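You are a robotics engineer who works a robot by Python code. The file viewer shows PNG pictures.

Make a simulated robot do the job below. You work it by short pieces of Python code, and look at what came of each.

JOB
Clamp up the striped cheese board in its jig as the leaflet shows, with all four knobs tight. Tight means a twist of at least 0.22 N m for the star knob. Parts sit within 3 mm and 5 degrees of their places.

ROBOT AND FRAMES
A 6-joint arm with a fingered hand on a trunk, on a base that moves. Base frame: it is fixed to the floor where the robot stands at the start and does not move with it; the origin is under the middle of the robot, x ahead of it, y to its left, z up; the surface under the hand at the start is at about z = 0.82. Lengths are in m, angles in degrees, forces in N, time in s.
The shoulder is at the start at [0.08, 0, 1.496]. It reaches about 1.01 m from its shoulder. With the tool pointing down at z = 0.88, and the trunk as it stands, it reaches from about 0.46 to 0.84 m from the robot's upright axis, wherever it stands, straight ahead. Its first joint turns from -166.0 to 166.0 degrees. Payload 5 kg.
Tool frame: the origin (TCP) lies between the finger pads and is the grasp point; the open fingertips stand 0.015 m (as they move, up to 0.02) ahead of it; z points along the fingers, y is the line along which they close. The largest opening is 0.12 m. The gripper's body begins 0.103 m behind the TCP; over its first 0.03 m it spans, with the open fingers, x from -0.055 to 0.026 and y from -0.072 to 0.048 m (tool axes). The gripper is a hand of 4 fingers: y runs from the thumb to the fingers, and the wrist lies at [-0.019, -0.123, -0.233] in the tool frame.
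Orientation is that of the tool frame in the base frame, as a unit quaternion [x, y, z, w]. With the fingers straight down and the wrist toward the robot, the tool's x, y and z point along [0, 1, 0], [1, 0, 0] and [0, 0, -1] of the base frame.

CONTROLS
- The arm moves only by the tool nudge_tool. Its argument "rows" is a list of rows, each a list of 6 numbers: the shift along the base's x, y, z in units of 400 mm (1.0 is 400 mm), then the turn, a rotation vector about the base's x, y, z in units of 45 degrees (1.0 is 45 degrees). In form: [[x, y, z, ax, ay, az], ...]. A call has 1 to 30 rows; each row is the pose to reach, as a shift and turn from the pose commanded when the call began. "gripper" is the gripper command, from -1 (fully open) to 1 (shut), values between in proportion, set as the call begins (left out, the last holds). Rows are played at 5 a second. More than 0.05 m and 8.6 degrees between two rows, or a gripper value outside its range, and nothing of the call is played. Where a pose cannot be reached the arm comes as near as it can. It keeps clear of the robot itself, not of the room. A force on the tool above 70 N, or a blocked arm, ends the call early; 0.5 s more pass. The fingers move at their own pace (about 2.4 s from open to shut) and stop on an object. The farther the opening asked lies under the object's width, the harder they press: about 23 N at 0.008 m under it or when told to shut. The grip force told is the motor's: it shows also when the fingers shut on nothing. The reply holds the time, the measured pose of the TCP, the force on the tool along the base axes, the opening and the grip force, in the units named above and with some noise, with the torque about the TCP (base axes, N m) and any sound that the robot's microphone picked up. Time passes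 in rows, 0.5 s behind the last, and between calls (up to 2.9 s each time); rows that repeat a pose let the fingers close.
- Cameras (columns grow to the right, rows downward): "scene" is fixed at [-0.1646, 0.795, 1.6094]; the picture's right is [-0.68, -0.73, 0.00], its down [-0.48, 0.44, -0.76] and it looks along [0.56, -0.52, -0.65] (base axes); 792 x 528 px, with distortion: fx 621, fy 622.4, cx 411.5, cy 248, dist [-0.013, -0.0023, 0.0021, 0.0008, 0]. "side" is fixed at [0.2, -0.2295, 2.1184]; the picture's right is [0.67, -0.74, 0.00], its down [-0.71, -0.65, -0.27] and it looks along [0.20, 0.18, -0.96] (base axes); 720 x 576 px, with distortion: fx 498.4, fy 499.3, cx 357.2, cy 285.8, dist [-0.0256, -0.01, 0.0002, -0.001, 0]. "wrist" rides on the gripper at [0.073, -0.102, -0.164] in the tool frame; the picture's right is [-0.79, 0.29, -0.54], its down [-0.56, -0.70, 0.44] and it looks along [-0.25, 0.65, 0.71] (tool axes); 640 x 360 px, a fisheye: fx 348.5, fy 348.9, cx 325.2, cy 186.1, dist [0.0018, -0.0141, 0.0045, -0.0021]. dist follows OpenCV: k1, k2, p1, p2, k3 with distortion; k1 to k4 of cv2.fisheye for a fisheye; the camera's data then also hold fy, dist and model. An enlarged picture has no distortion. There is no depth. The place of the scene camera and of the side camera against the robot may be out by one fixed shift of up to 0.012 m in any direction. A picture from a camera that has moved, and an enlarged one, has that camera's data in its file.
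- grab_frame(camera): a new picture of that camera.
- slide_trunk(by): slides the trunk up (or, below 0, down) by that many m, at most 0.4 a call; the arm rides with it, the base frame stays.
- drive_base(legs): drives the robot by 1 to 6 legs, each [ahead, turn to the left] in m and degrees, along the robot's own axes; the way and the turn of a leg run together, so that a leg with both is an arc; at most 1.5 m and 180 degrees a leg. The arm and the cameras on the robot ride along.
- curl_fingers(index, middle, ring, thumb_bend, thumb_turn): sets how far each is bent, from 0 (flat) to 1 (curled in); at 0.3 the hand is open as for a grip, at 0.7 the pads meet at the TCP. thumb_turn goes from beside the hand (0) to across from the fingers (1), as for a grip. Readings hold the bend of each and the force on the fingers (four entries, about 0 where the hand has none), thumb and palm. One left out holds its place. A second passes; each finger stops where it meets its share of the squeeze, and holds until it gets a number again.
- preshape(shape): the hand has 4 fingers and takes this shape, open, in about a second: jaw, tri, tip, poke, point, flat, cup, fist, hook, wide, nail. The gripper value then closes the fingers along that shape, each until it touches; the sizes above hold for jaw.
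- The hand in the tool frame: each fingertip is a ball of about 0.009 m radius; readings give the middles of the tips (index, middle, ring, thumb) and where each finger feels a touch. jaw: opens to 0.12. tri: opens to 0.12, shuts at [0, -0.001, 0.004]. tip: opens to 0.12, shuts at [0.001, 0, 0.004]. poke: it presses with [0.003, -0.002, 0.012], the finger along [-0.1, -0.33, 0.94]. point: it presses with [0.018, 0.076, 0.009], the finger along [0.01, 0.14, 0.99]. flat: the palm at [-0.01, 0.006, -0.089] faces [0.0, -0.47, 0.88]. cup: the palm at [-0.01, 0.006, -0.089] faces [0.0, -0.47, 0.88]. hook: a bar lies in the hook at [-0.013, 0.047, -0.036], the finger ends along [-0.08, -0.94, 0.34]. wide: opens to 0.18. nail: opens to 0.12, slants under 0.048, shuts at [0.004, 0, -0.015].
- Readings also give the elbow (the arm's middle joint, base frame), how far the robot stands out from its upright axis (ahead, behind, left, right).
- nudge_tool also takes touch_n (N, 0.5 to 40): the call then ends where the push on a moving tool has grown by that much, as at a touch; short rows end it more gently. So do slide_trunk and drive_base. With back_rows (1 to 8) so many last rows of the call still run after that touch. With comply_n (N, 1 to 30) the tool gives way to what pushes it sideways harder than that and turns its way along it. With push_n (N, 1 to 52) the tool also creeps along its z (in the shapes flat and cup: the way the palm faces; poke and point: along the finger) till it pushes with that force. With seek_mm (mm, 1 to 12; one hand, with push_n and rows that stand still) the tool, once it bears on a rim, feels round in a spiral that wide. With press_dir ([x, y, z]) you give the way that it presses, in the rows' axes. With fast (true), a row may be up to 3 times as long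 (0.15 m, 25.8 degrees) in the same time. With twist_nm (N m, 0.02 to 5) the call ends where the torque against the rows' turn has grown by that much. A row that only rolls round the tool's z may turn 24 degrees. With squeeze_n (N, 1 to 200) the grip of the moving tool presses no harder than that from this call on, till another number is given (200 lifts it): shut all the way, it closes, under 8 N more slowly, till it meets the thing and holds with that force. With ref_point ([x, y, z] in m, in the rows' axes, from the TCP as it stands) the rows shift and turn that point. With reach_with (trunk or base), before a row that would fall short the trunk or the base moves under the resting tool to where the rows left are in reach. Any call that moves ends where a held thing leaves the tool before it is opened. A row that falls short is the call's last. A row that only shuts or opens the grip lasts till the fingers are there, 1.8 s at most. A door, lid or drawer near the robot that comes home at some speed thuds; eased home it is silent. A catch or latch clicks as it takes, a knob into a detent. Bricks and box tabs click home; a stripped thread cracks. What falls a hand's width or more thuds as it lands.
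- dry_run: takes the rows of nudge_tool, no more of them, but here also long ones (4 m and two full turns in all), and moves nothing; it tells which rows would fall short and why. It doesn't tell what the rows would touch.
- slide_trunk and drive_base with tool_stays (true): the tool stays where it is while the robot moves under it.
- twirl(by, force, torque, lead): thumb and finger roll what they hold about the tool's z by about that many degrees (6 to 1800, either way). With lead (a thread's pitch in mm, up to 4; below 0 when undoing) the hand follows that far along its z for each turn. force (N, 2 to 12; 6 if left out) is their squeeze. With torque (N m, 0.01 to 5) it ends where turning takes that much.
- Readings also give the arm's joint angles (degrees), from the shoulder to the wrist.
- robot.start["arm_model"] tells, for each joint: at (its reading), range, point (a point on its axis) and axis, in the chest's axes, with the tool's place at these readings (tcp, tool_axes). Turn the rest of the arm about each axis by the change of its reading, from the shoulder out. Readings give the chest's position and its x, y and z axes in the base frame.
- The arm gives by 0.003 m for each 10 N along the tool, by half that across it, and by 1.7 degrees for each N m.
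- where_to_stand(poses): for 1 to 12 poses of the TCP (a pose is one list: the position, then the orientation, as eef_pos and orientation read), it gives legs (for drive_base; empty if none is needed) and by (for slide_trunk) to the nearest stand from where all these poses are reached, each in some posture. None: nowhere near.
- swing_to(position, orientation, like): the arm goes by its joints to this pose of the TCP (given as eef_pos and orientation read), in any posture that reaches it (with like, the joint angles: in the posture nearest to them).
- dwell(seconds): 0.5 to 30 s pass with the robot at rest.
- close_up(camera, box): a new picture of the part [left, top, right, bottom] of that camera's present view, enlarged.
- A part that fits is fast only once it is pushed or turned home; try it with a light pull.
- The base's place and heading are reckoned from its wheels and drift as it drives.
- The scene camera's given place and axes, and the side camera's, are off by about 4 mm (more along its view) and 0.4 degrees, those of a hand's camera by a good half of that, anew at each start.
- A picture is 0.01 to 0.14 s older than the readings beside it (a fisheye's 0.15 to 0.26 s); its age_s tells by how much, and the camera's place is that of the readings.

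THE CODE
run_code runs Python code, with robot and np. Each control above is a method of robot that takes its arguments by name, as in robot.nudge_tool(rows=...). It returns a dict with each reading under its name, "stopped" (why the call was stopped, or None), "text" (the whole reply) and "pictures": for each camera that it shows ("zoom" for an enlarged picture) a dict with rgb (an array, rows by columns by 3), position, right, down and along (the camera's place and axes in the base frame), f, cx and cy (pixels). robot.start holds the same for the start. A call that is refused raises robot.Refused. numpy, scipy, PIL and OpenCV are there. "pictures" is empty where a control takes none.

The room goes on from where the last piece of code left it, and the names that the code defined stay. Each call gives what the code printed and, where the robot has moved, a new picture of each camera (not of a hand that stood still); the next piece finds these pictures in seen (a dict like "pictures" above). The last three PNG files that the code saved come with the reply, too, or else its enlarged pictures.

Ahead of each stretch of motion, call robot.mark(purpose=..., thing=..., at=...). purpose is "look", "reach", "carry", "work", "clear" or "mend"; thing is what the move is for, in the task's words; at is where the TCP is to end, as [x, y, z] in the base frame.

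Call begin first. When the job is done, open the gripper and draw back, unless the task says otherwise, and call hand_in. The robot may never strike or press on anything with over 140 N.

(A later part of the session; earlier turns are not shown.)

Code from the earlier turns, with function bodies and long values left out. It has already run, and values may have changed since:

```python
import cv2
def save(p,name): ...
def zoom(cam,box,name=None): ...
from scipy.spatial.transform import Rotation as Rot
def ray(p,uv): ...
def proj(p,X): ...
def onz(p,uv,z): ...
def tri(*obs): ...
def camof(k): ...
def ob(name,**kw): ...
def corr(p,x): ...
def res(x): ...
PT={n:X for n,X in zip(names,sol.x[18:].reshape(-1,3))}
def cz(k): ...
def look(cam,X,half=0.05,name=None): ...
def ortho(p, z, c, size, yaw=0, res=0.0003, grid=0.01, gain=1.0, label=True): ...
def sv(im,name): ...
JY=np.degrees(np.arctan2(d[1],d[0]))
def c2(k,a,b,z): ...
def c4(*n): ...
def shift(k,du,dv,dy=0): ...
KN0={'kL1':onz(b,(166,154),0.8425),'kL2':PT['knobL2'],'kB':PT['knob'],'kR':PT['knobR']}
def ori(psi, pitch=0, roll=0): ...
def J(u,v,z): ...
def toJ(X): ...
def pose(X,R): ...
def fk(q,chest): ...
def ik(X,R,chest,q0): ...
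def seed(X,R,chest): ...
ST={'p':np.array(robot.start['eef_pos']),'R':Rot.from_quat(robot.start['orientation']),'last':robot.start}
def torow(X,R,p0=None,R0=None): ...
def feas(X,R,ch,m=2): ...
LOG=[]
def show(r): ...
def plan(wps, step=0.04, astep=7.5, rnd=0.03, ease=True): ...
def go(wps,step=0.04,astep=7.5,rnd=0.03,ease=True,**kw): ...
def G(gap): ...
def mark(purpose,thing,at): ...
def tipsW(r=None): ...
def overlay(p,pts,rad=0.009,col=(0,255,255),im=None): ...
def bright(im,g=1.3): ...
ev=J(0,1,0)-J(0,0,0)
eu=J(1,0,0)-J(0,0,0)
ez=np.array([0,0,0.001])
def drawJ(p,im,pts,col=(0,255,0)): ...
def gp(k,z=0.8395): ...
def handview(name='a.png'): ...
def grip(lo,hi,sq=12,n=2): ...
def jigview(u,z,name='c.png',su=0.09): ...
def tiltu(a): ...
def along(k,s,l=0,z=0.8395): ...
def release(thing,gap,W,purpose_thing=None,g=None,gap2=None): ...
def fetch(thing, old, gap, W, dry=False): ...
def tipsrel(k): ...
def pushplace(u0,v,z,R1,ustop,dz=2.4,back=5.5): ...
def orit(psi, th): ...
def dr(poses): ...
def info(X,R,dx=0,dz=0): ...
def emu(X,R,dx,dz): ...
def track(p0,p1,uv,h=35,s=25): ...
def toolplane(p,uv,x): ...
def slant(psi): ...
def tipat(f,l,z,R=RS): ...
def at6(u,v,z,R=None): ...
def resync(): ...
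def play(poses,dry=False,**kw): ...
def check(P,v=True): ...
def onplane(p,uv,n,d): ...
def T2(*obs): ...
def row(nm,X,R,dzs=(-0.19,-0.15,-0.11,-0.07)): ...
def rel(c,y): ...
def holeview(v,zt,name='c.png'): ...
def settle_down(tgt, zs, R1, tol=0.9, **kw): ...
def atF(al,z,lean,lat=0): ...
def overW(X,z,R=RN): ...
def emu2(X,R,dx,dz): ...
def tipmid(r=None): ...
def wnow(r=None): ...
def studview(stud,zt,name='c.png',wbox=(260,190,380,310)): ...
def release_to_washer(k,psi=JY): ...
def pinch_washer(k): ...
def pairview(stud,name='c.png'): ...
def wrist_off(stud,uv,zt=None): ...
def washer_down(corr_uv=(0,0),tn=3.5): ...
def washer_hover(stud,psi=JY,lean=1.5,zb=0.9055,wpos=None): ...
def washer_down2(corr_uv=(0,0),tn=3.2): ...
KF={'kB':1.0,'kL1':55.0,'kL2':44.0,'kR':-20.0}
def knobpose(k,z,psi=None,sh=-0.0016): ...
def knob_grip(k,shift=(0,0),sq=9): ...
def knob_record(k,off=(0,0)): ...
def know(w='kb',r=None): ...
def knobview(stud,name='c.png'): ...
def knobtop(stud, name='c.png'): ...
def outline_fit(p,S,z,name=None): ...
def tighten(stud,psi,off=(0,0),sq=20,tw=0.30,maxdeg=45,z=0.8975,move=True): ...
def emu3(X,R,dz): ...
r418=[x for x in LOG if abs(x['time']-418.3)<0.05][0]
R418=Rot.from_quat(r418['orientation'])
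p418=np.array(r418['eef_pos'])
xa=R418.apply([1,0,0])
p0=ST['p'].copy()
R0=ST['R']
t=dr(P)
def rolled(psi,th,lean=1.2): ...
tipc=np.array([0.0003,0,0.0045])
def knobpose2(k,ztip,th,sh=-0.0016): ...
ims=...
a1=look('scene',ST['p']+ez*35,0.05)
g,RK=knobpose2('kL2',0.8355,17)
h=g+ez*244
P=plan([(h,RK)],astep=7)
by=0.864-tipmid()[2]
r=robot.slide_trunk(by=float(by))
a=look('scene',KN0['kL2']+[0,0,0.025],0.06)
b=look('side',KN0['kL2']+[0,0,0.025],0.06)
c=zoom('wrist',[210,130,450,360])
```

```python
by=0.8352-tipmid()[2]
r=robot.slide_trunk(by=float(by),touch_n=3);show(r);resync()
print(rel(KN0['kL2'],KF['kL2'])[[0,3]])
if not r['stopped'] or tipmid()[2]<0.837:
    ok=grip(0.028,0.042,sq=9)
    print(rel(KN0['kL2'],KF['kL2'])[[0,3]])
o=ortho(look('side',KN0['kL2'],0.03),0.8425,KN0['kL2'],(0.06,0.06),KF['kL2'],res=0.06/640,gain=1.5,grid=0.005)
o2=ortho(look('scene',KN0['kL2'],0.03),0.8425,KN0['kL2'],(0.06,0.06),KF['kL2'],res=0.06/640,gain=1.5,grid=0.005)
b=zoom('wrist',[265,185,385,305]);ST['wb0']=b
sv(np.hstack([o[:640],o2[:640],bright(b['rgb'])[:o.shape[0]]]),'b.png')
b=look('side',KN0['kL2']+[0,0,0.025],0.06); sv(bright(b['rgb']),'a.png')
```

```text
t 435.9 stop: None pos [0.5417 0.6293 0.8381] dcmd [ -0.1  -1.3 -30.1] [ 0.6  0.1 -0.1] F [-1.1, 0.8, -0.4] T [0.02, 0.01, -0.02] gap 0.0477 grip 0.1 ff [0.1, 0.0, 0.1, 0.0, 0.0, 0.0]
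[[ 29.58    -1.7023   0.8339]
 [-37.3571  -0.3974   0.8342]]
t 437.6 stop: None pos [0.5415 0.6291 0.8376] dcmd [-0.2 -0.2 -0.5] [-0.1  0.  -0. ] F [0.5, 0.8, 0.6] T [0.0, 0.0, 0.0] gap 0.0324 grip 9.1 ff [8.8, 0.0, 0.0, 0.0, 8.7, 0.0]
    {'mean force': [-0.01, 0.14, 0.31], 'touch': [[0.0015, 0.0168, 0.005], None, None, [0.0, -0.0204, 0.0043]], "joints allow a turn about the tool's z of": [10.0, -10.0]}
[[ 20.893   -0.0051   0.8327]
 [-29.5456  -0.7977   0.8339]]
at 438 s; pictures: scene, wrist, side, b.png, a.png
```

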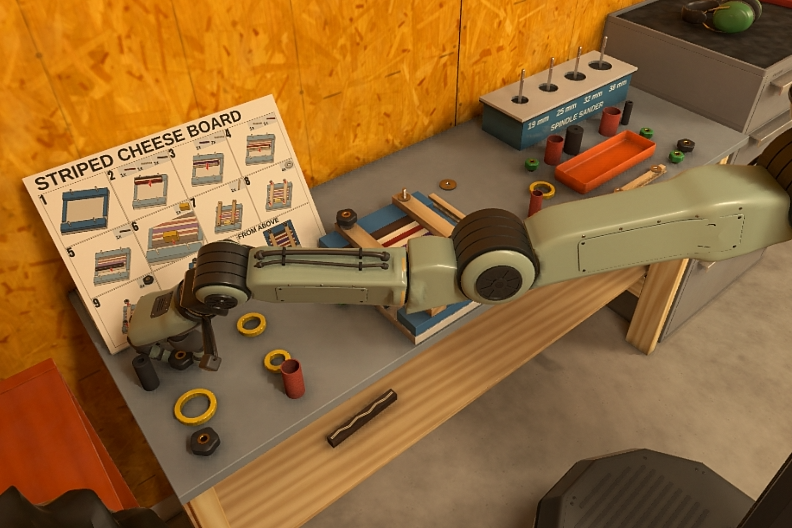

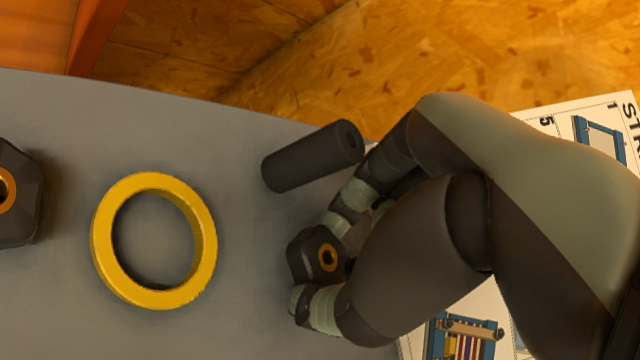

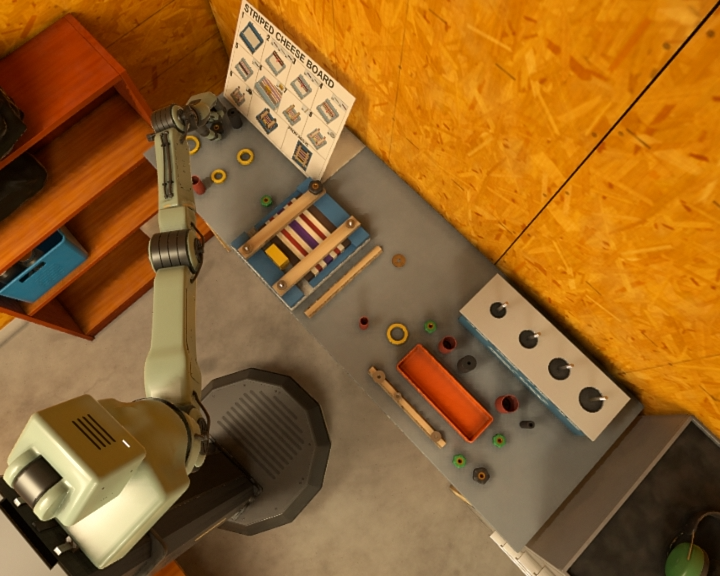

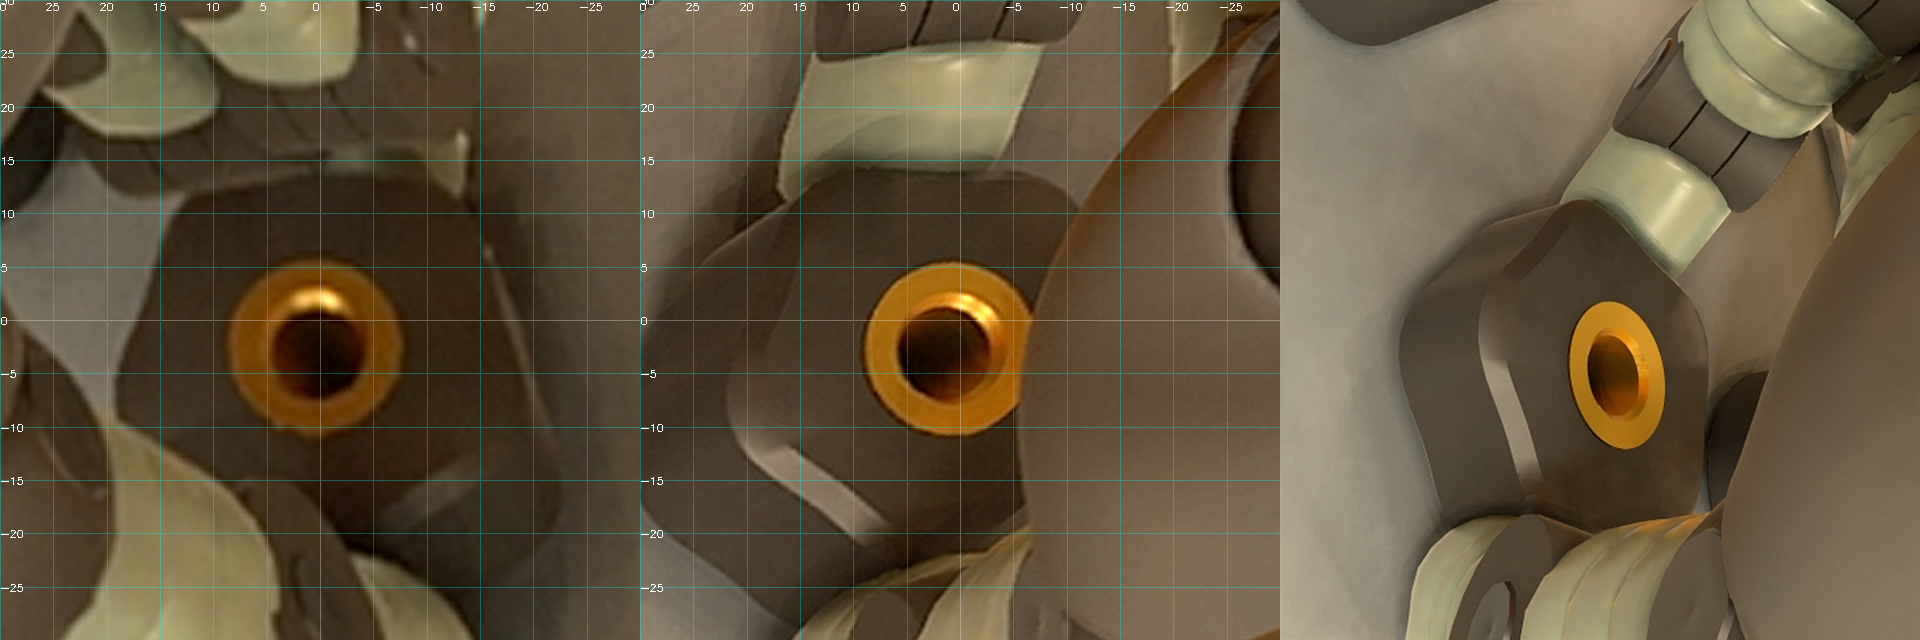

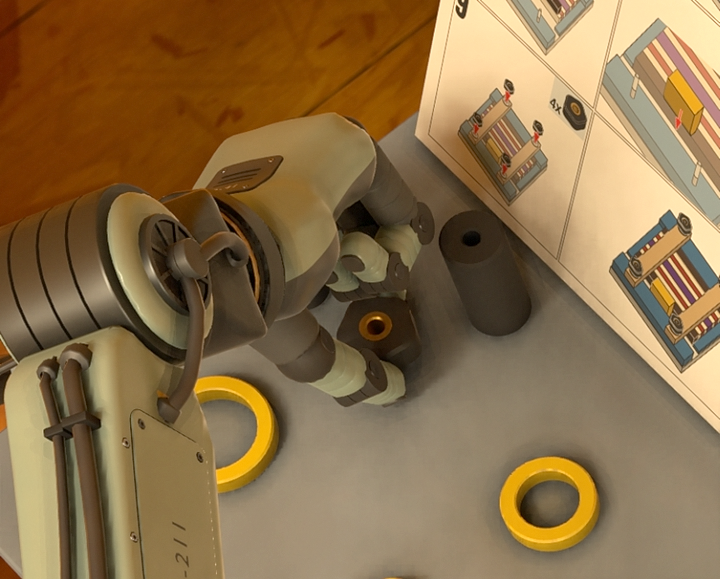

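```python
knob_record('kL2',(-2.6,0.6))
S=PT['studNL'];R1=rolled(44,17.3)
h=np.array([S[0],S[1],0.9055])-R1.apply(ST['kb'])
mark('carry','star knob',h-ez*19)
r=robot.slide_trunk(by=0.185);ST['p']=ST['p']+[0,0,0.185];show(r)
assert r['finger_gap']>0.028
resync()
P=plan([(h+np.array([0.01,0.03,0.03]),R1),(h+ez*4,R1)],step=0.04,rnd=0.03)+[(h,R1)]
check(P);t=dr(P);print(t)
if t.startswith('every'):
    r=play(P)
def knobview(stud,name='c.png'):
    S=PT[stud];zt=know('kt')[2]
    b=zoom('wrist',[265,185,385,305]);im=bright(b['rgb']).copy();ST['wb']=b
    for z,col in ((0.8995,(0,255,255)),(0.880,(255,0,255)),(zt,(0,255,0))):
        uv=proj(b,np.array([S[0],S[1],z]))[0];cv2.drawMarker(im,(int(round(uv[0])),int(round(uv[1]))),col,0,10,1)
    os_=[ortho(look(cam,[S[0],S[1],zt-0.01],0.04),zt,S,(0.06,0.06),JY,res=0.06/640,gain=1.5,grid=0.005)[:639] for cam in ('side','scene')]
    sv(np.hstack(os_+[im[:639]]),name)
    print('by readings: bottom',(toJ(know())-toJ(S)).round(1),know()[2].round(4),'top',(toJ(know('kt'))-toJ(S)).round(1),zt.round(4))
knobview('studNL')
```

```text
knob top/bottom in tool [-0.9552  0.4495 -4.818 ] [ 5.3024 -0.0737 16.2668]
t 440.6 stop: None pos [0.542  0.6298 1.0227] dcmd [0.5 0.7 0.1] [0. 0. 0.] F [0.3, 0.5, -0.3] T [0.03, -0.01, 0.05] gap 0.0328 grip 8.9 ff [8.9, 0.1, 0.0, 0.0, 8.9, 0.0]
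    {'touch': [[0.0014, 0.017, 0.0046], None, None, [0.0002, -0.0195, 0.0034]]}
rows 13 elbow j 40..129 wrist 96 err 0.0 elbow x rel 0.127 z 0.952
every row is in reach
t 443.7 stop: None pos [0.3377 0.2773 0.9234] dcmd [ 1.9 -1.3  0.8] [-0.3 -0.1  0.2] F [-0.4, 0.0, -0.1] T [-0.04, 0.02, 0.0] gap 0.0326 grip 9.1 ff [8.6, 0.1, 0.1, 0.1, 8.6, 0.0]
    {'touch': [[0.0009, 0.018, 0.0054], None, None, [0.0012, -0.0199, 0.0026]], "joints allow a turn about the tool's z of": [80.0, -50.0]}
by readings: bottom [ 2.  -1.3] 0.9063 top [ 1.8 -0.9] 0.9283
at 444 s; pictures: scene, wrist, side, c.png
```

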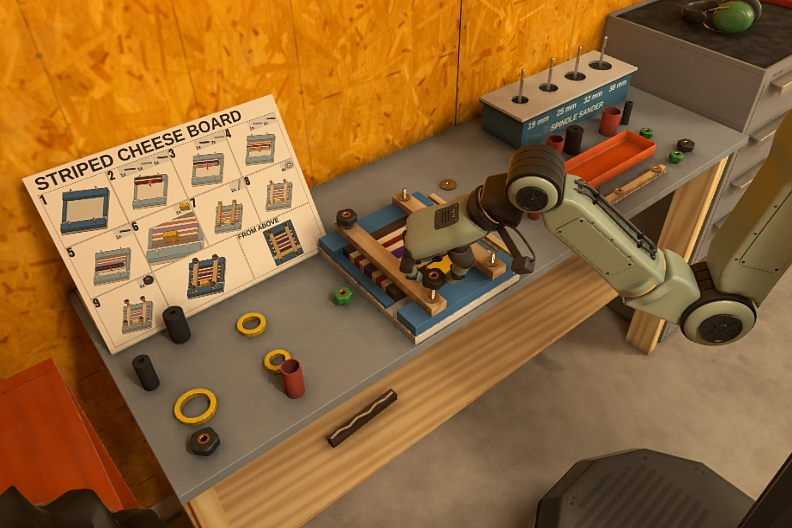

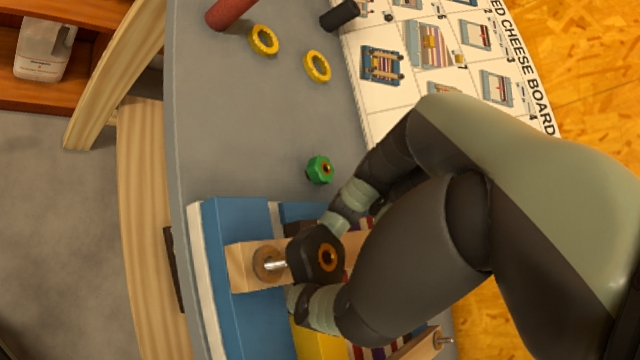

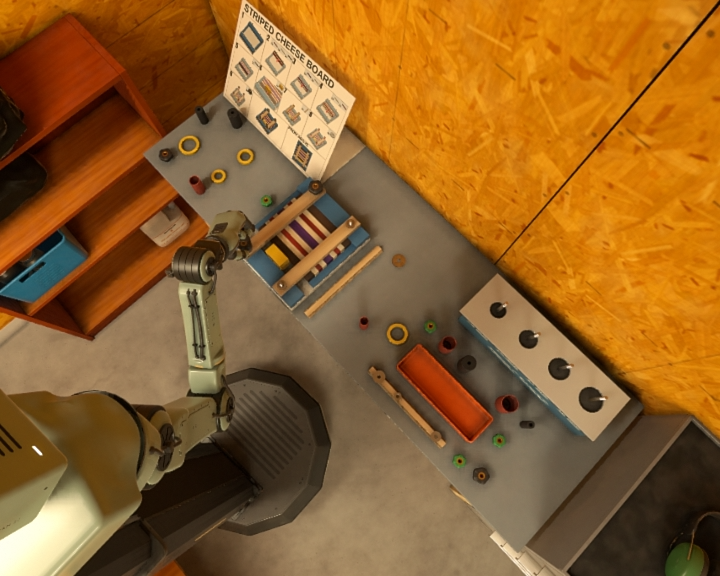

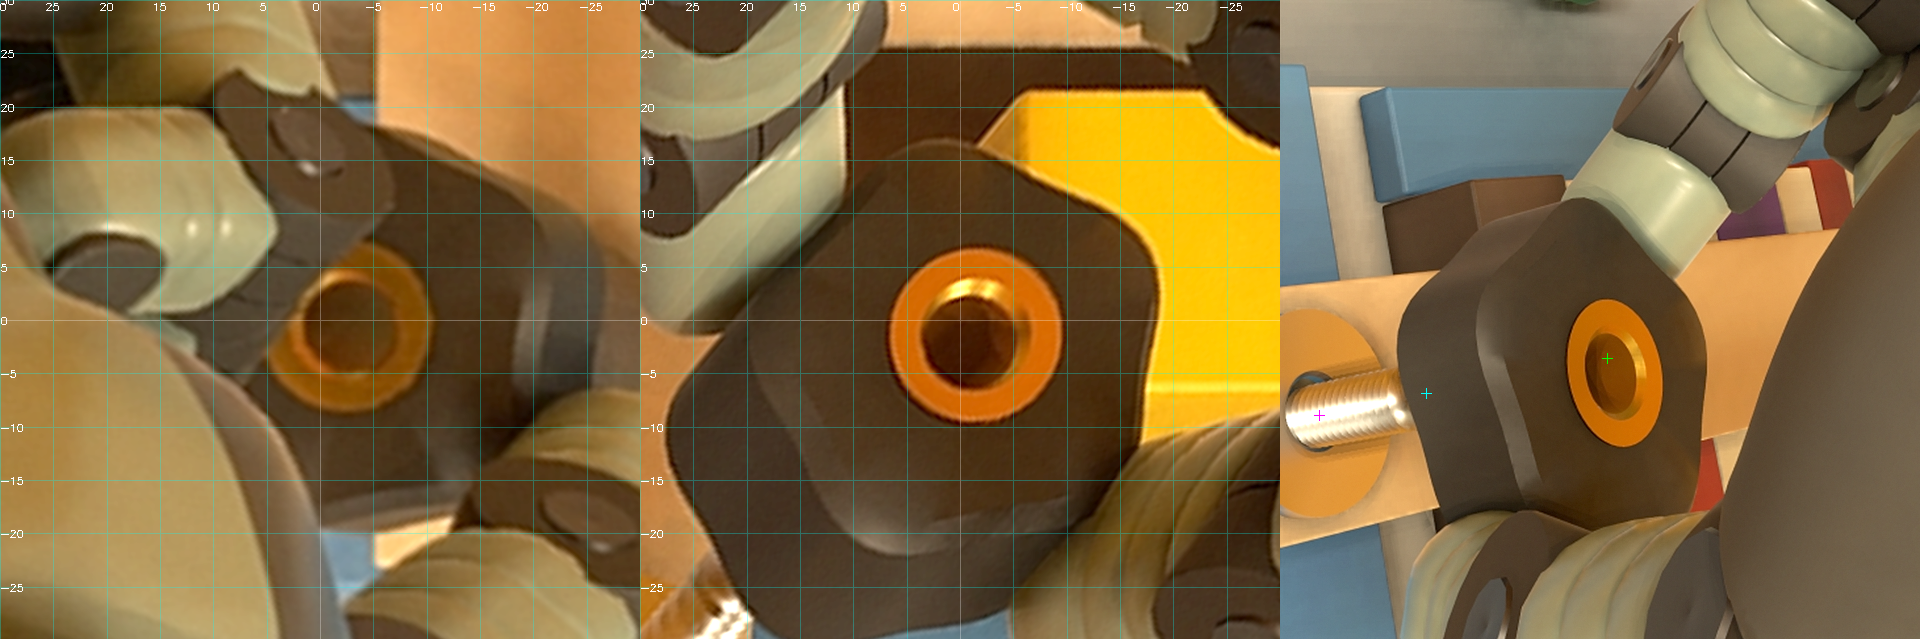

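```python
resync();p0=ST['p'].copy();R1=ST['R']
t2=p0+eu*0.0+ev*2.3
r=play([(p0+(t2-p0)*0.8-ez*1.8,R1),(t2-ez*4.2,R1)],touch_n=3)
knobview('studNL')
```

```text
t 444.5 stop: None pos [0.3368 0.28   0.9195] dcmd [-1.1  0.4  0.3] [ 0.  -0.  -0.1] F [0.2, 0.7, -0.2] T [0.0, 0.01, -0.01] gap 0.0326 grip 8.3 ff [8.7, 0.1, 0.1, 0.0, 8.7, 0.1]
    {'touch': [[0.0002, 0.0182, 0.0046], None, None, [-0.0002, -0.0199, 0.0029]], "joints allow a turn about the tool's z of": [80.0, -60.0]}
by readings: bottom [0.9 1.4] 0.9024 top [0.7 1.7] 0.9244
at 444 s; pictures: scene, wrist, side, c.png
```

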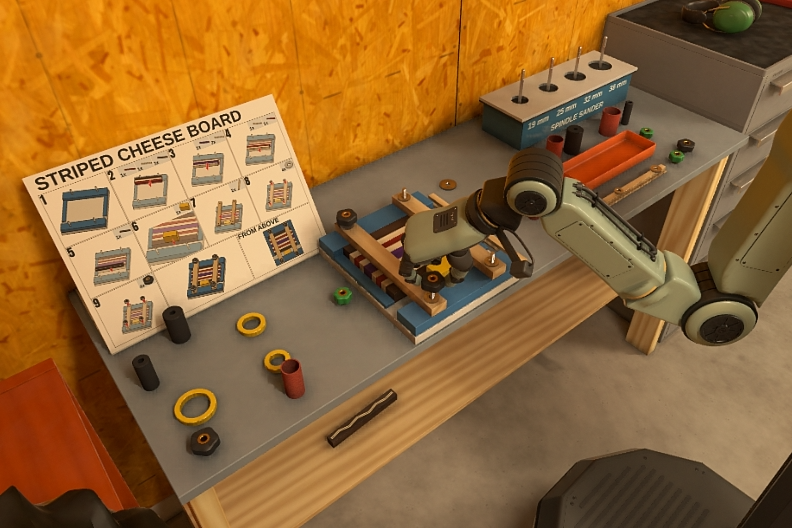

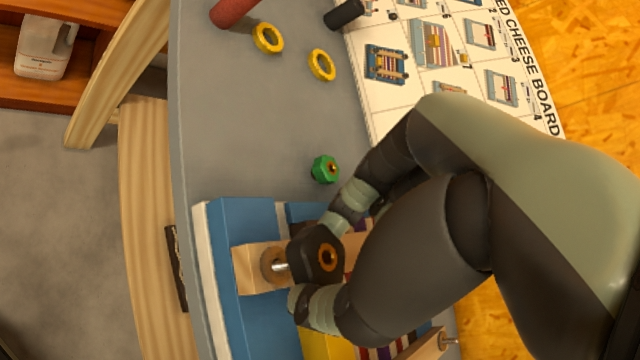

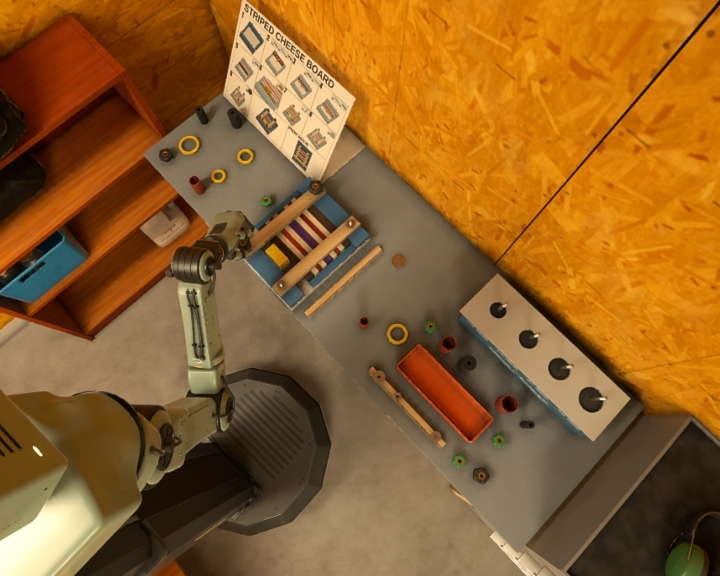

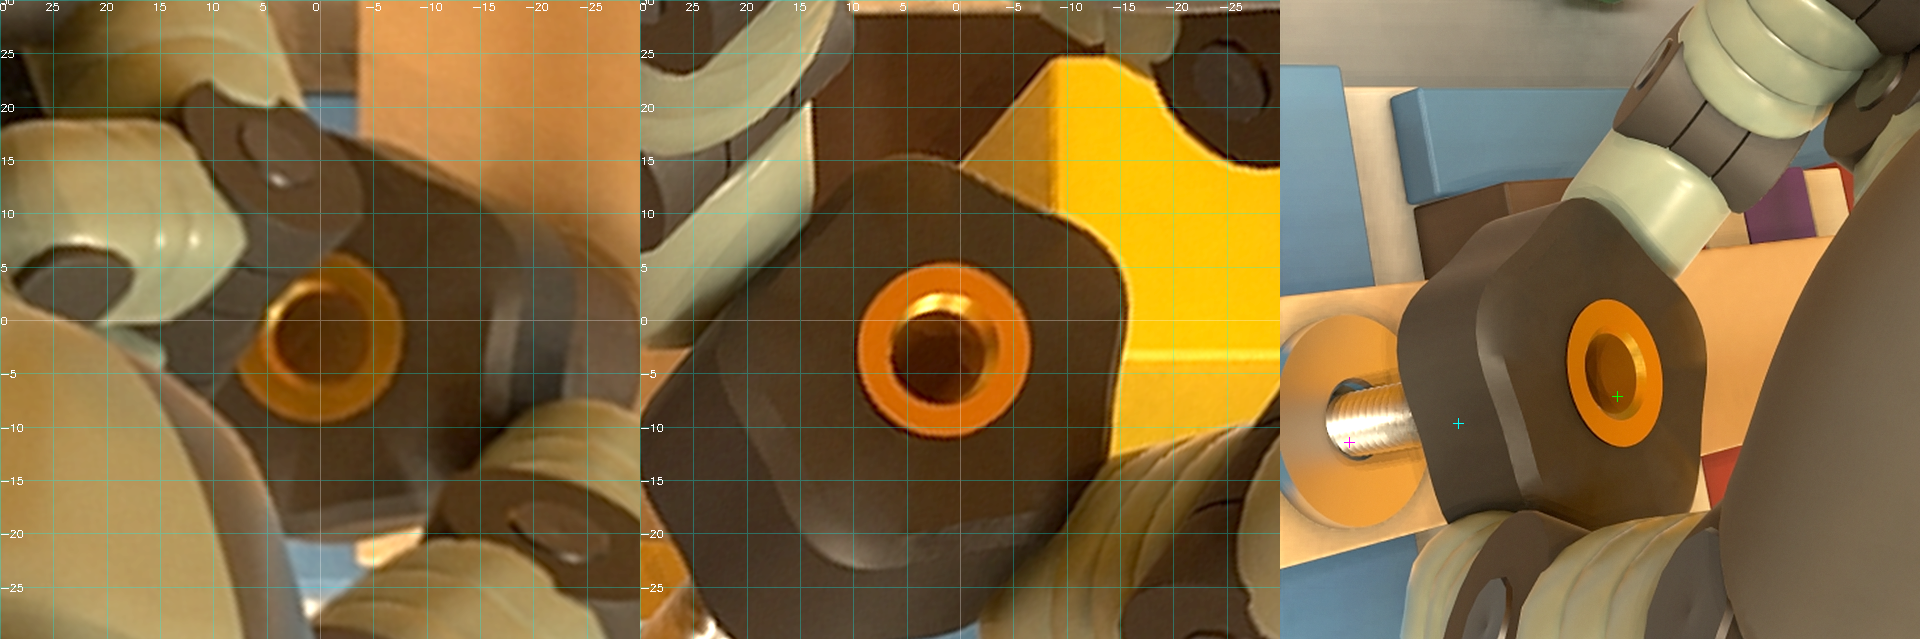

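```python
resync();p0=ST['p'].copy();R1=ST['R']
t2=p0+eu*0.8-ev*0.3
r=play([(t2-ez*d,R1) for d in (1,2.5,4,6,8.5,11,13,14.5,16,17.5,19)],touch_n=3)
knobview('studNL')
```

```text
t 446.9 stop: stopped in row 10: the force on the tool changed by as much as was asked; the commanded pose now lies on the row's line, as far along as the tool got pos [0.3378 0.2812 0.9041] dcmd [0. 0. 0.] [ 0.1 -0.   0. ] F [0.1, -2.0, 0.2] T [0.0, -0.03, -0.02] gap 0.031 grip 8.7 ff [7.9, 0.1, 0.0, 0.0, 8.7, 0.0]
    {'touch': [[0.0007, 0.0179, 0.0046], None, None, [0.0006, -0.0194, 0.0024]], "joints allow a turn about the tool's z of": [80.0, -60.0], 'stopped in row 10': "the force on the tool changed by as much as was asked; the commanded pose now lies on the row's line, as far along as the tool got"}
by readings: bottom [1.8 2.7] 0.887 top [1.6 3. ] 0.909
at 447 s; pictures: scene, wrist, side, c.png
```

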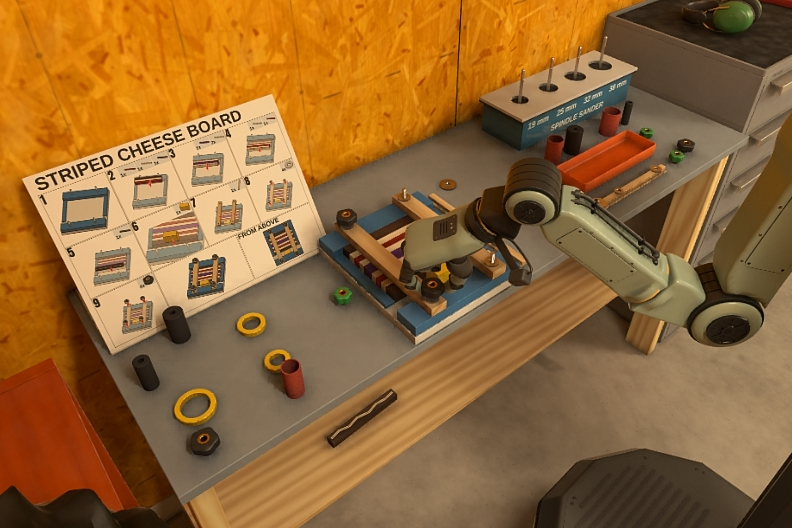

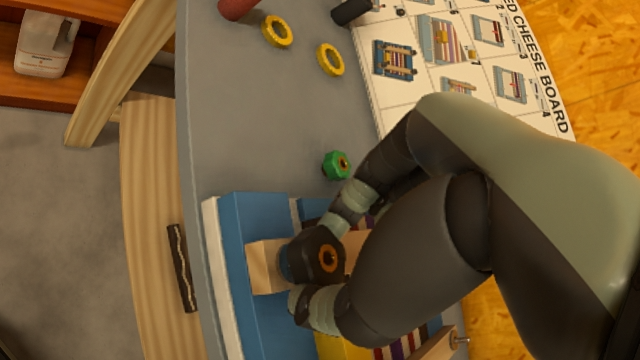

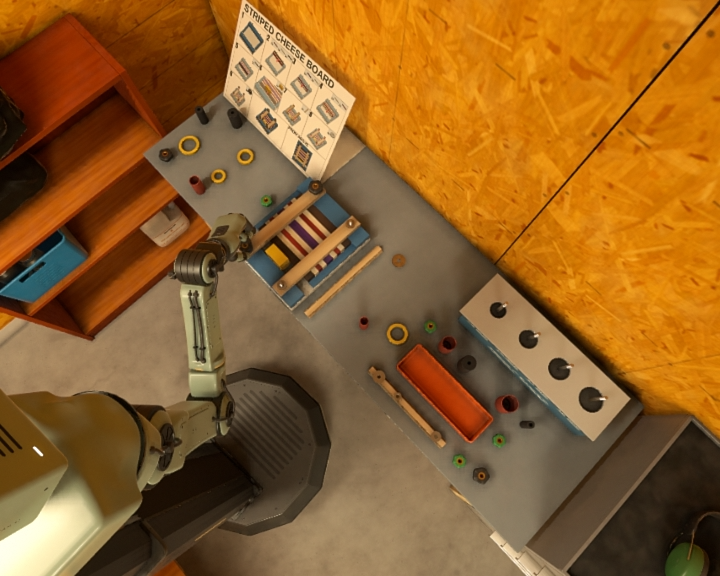

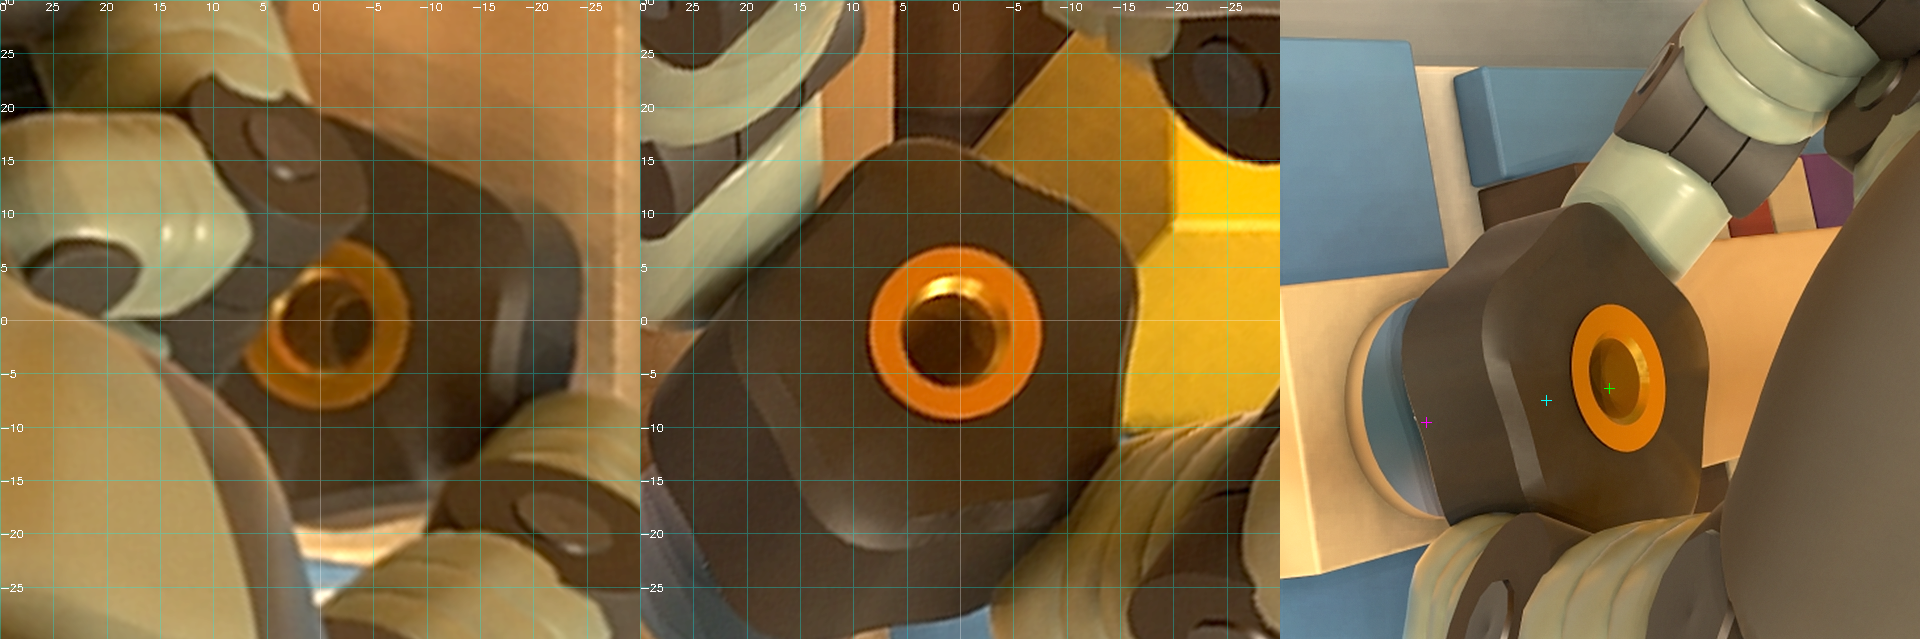

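```python
resync();p0=ST['p'].copy();R0=ST['R']
c=np.array([S[0],S[1],0.9030])+eu*1.0+ev*1.3
mark('work','star knob',c-ez*6)
P=[(p0,R0),(p0,R0)]+plan([(c,ori(44))],astep=7)
r=play(P,gripper=G(0.043))
print('tips',(toJ(tipsW()[[0,3]])-toJ(S)).round(1),tipsW()[[0,3],2])
knobtop('studNL','a.png')
```

```text
t 449.3 stop: None pos [0.3365 0.2799 0.903 ] dcmd [-0.5 -0.3  0. ] [ 0.1 -0.   0.1] F [-0.1, -0.8, 0.2] T [0.0, 0.01, 0.02] gap 0.0447 grip 0.1 ff [0.0, 0.1, 0.0, 0.0, 0.1, 0.1]
    {"joints allow a turn about the tool's z of": [70.0, -60.0]}
tips [[ 20.5  24.3]
 [-20.3 -21.9]] [0.8991 0.8997]
at 449 s; pictures: scene, wrist, side, a.png
```

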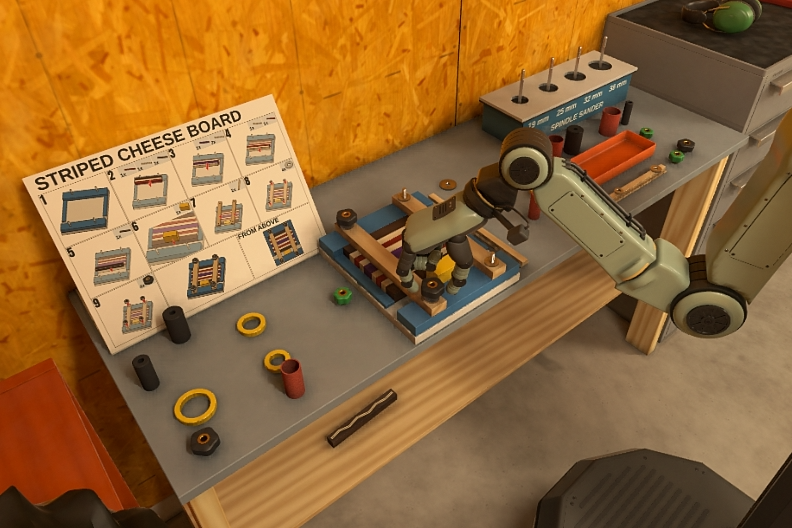

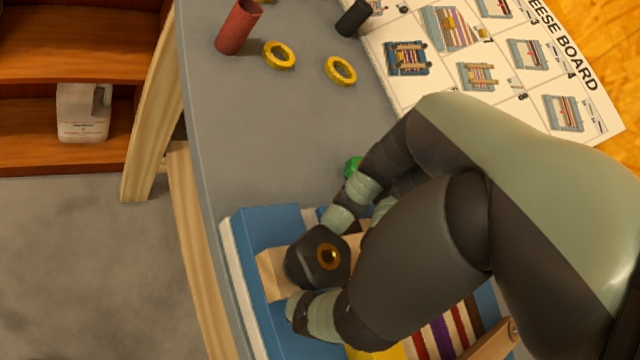

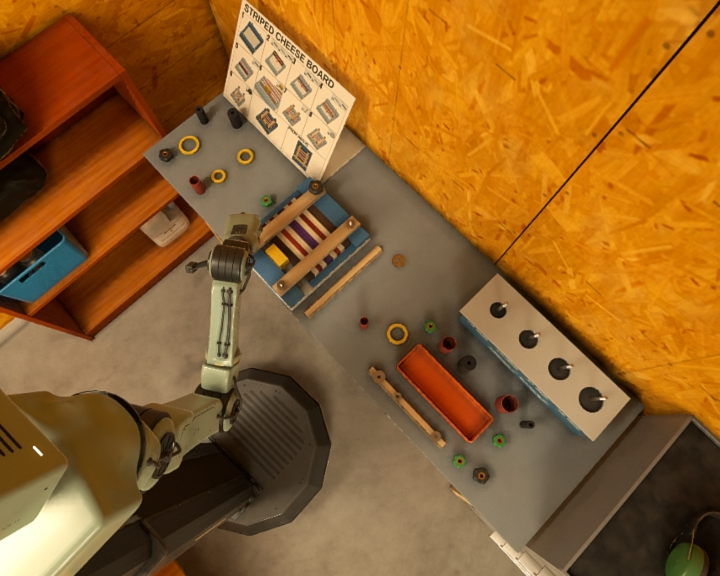

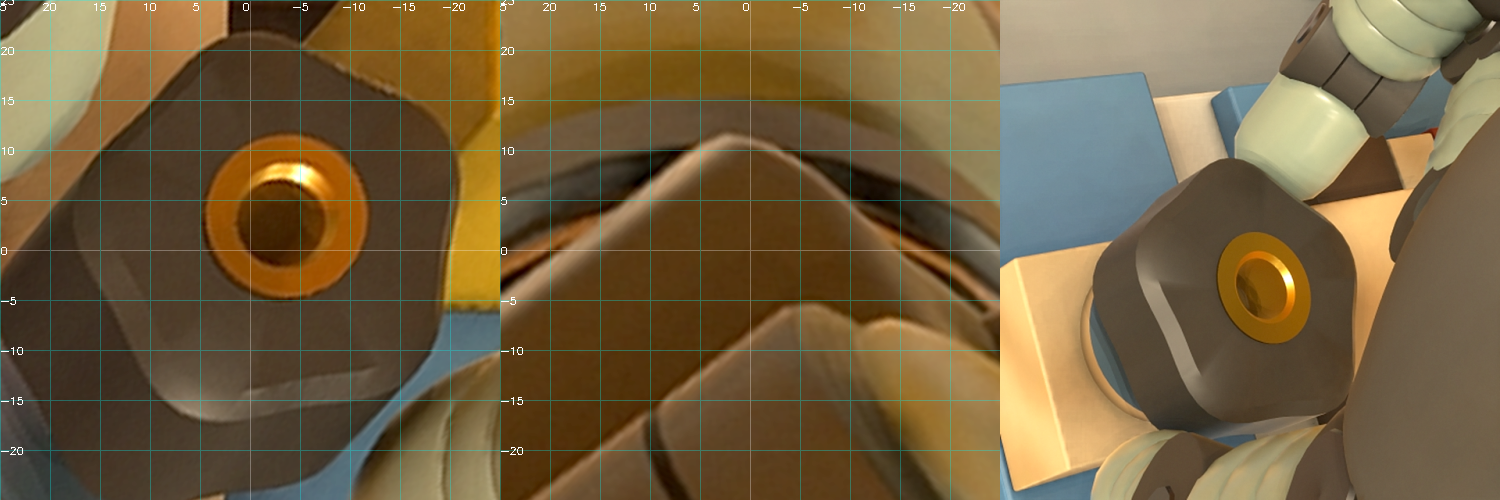

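```python
resync();p0=ST['p'].copy();R0=ST['R']
r=play([(p0+R0.apply([-0.0021,-0.0004,0]),R0)])
r=robot.twirl(by=1080,lead=1.9,force=6,torque=0.10);show(r);resync()
print('tips',(toJ(tipsW()[[0,3]])-toJ(S)).round(1),tipsW()[[0,3],2])
knobtop('studNL')
```

```text
t 449.9 stop: None pos [0.3386 0.2772 0.9024] dcmd [ 0.9 -0.9 -0.6] [-0.2 -0.1 -0. ] F [0.5, 0.0, 0.4] T [-0.01, 0.02, 0.02] gap 0.0447 grip 0.0 ff [0.0, 0.0, 0.0, 0.1, 0.0, 0.0]
    {"joints allow a turn about the tool's z of": [70.0, -60.0]}
t 501.7 stop: the twist at the wrist rose to the torque asked for pos [0.3387 0.2776 0.8976] dcmd [ 1.  -0.5 -5.4] [-0.2 -0.1 -0. ] F [-0.7, -0.6, 0.8] T [-0.01, 0.02, 0.02] gap 0.0438 grip 0.0 ff [0.0, 0.0, 0.0, 0.0, 0.0, 0.0]
    {'mean force': [0.32, -0.11, 0.22], 'fingers rolled': 1005.0, 'strokes': 25}
tips [[ 23.1  22.1]
 [-18.  -24.1]] [0.8922 0.8944]
at 502 s; pictures: scene, wrist, side, c.png
```

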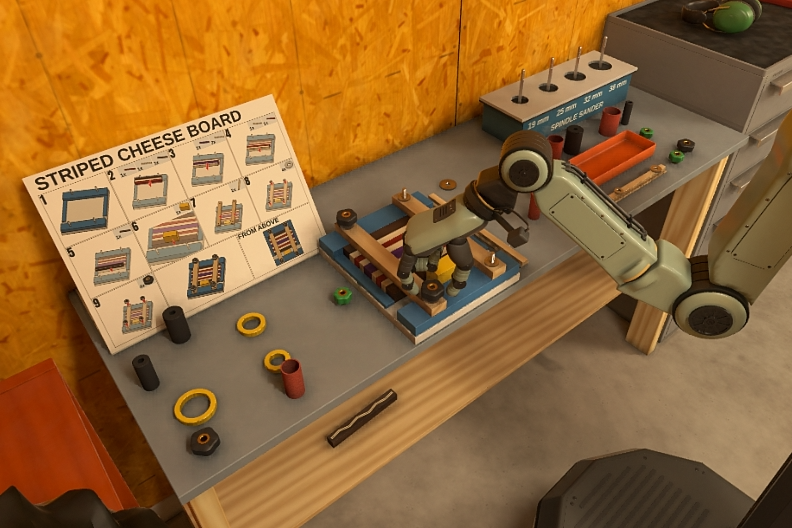

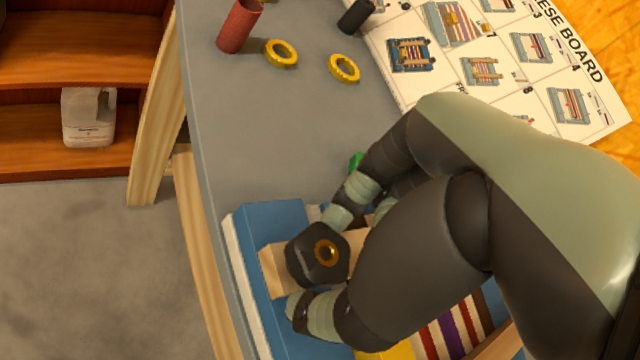

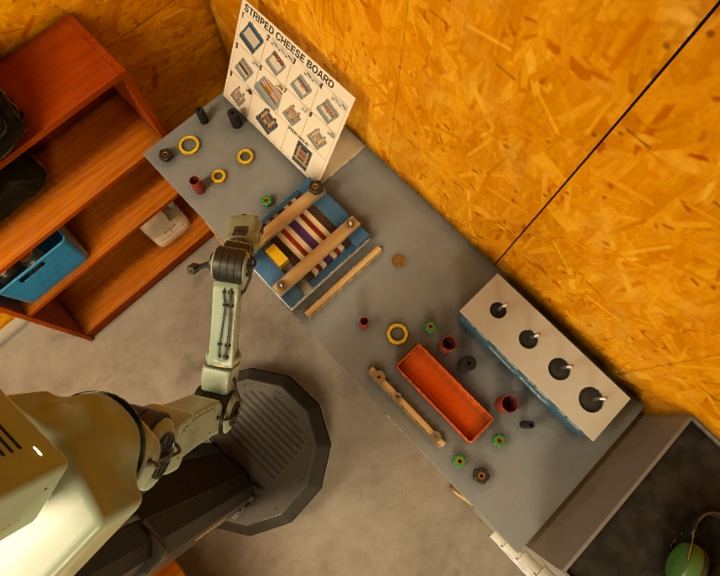

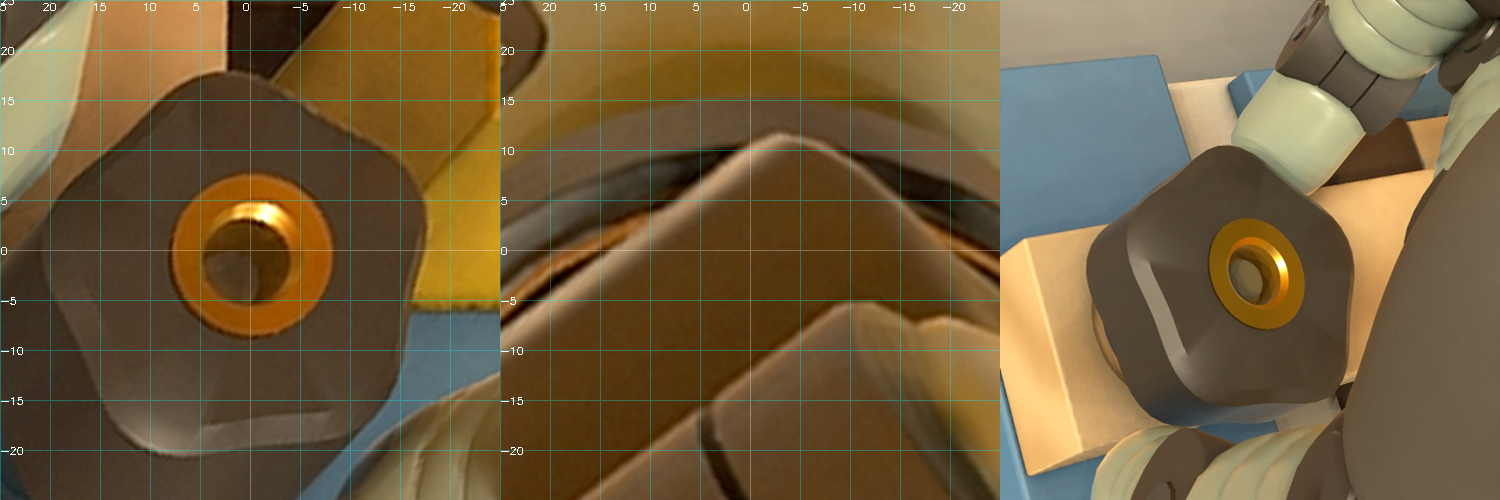

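```python
r=tighten('studNL',44,maxdeg=60,move=False)
knobtop('studNL')
```

```text
t 503.2 stop: None pos [0.3391 0.2777 0.8973] dcmd [ 0.4  0.1 -0.3] [ 0.1 -0.   0. ] F [1.7, 0.3, -0.1] T [0.0, -0.02, -0.02] gap 0.0338 grip 20.2 ff [17.6, 0.1, 0.1, 0.0, 17.2, 0.0]
    {'mean force': [0.19, -0.04, 0.01], 'touch': [[0.001, 0.0186, 0.0038], None, None, [0.0001, -0.0177, 0.0027]], "joints allow a turn about the tool's z of": [80.0, -60.0]}
t 509.1 stop: stopped in row 16: the torque grew by the amount asked; the commanded pose is now the measured one pos [0.3383 0.2771 0.8974] dcmd [0. 0. 0.] [0. 0. 0.] F [-1.3, -2.1, -0.3] T [0.0, 0.02, 0.22] gap 0.0321 grip 19.4 ff [16.6, 0.1, 0.0, 0.1, 18.5, 0.0]
    {'touch': [[0.0013, 0.0182, 0.004], None, None, [-0.0003, -0.019, 0.0026]], "joints allow a turn about the tool's z of": [30.0, -110.0], 'stopped in row 16': 'the torque grew by the amount asked; the commanded pose is now the measured one'}
turned -44.9 tips [[1.5, 23.3, 4.2], [-0.5, -26.2, 3.6]]
at 509 s; pictures: scene, wrist, side, c.png
```

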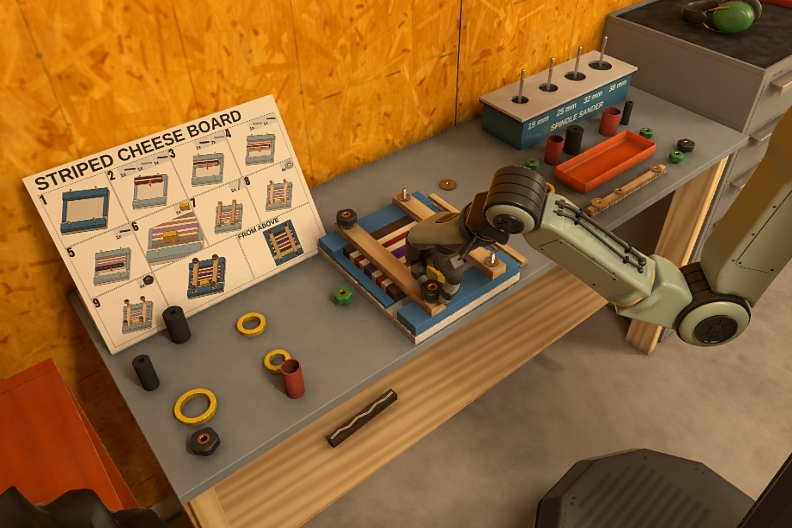

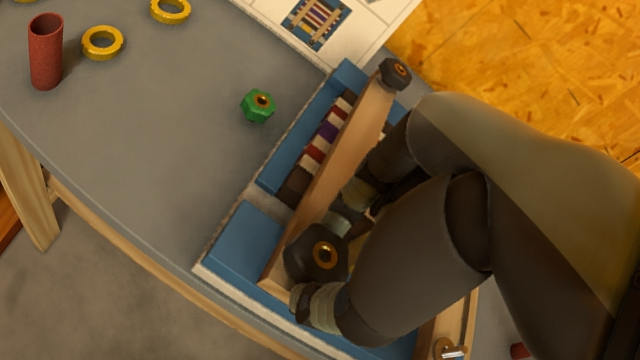

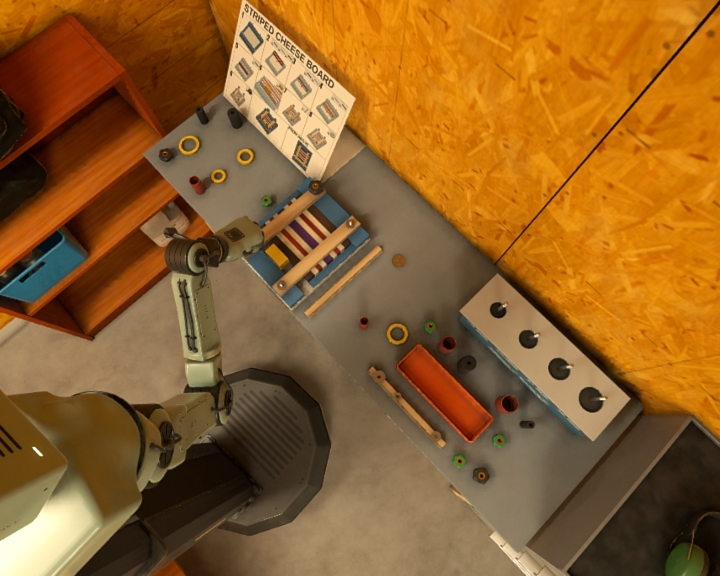

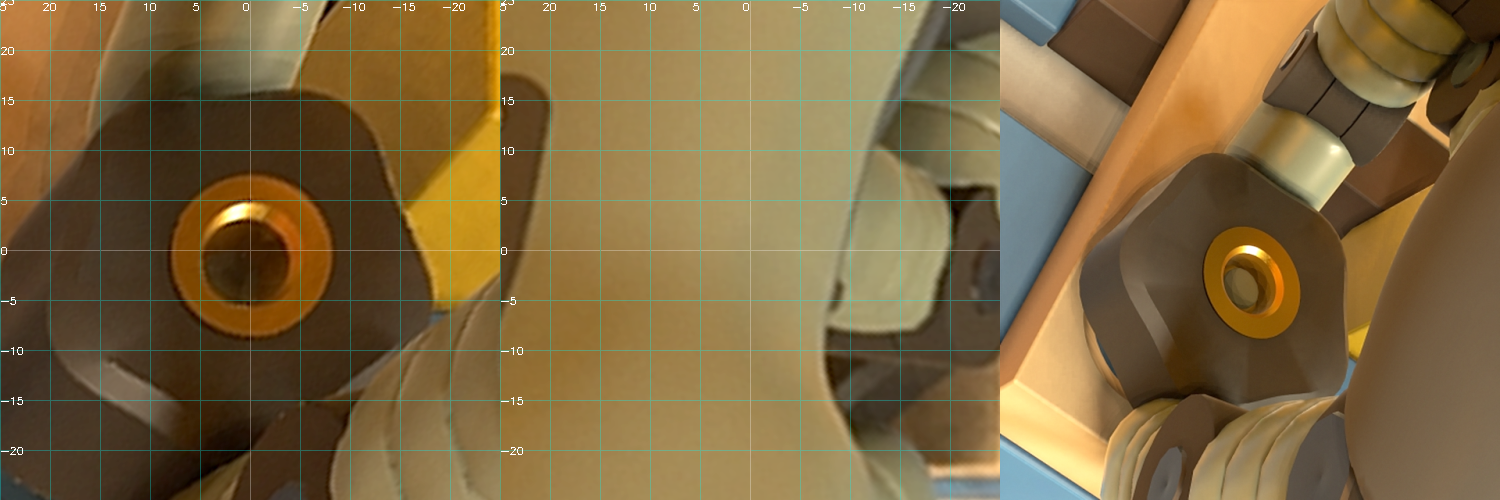

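```python
def more(deg=12,tw=0.16):
    resync();c=ST['p'].copy();R0=ST['R']
    P=[(c,Rot.from_euler('z',-x,degrees=True)*R0) for x in np.arange(3,deg+0.1,3)]
    r=play(P+[P[-1]]*2,twist_nm=tw)
    e=np.degrees((Rot.from_quat(r['orientation'])*R0.inv()).as_rotvec())[2]
    print('turned',e.round(1),'tips',(np.array(r['fingertips'])[[0,3]]*1000).round(1).tolist());resync();return r
r=more(15,0.18)
knobtop('studNL')
```

```text
t 511.0 stop: None pos [0.3363 0.278  0.8968] dcmd [-2.   0.9 -0.6] [ 0.4 -0.1  0.3] F [-1.8, -0.2, 0.4] T [-0.03, -0.03, 0.36] gap 0.0321 grip 19.8 ff [18.1, 0.0, 0.0, 0.1, 19.7, 0.0]
    {'mean force': [-1.7, -0.55, 0.07], 'touch': [[0.0012, 0.0169, 0.0042], None, None, [0.0009, -0.0189, 0.0038]], "joints allow a turn about the tool's z of": [20.0, -120.0]}
turned -14.7 tips [[1.4, 23.6, 4.3], [-0.5, -26.2, 3.6]]
at 511 s; pictures: scene, wrist, side, c.png
```

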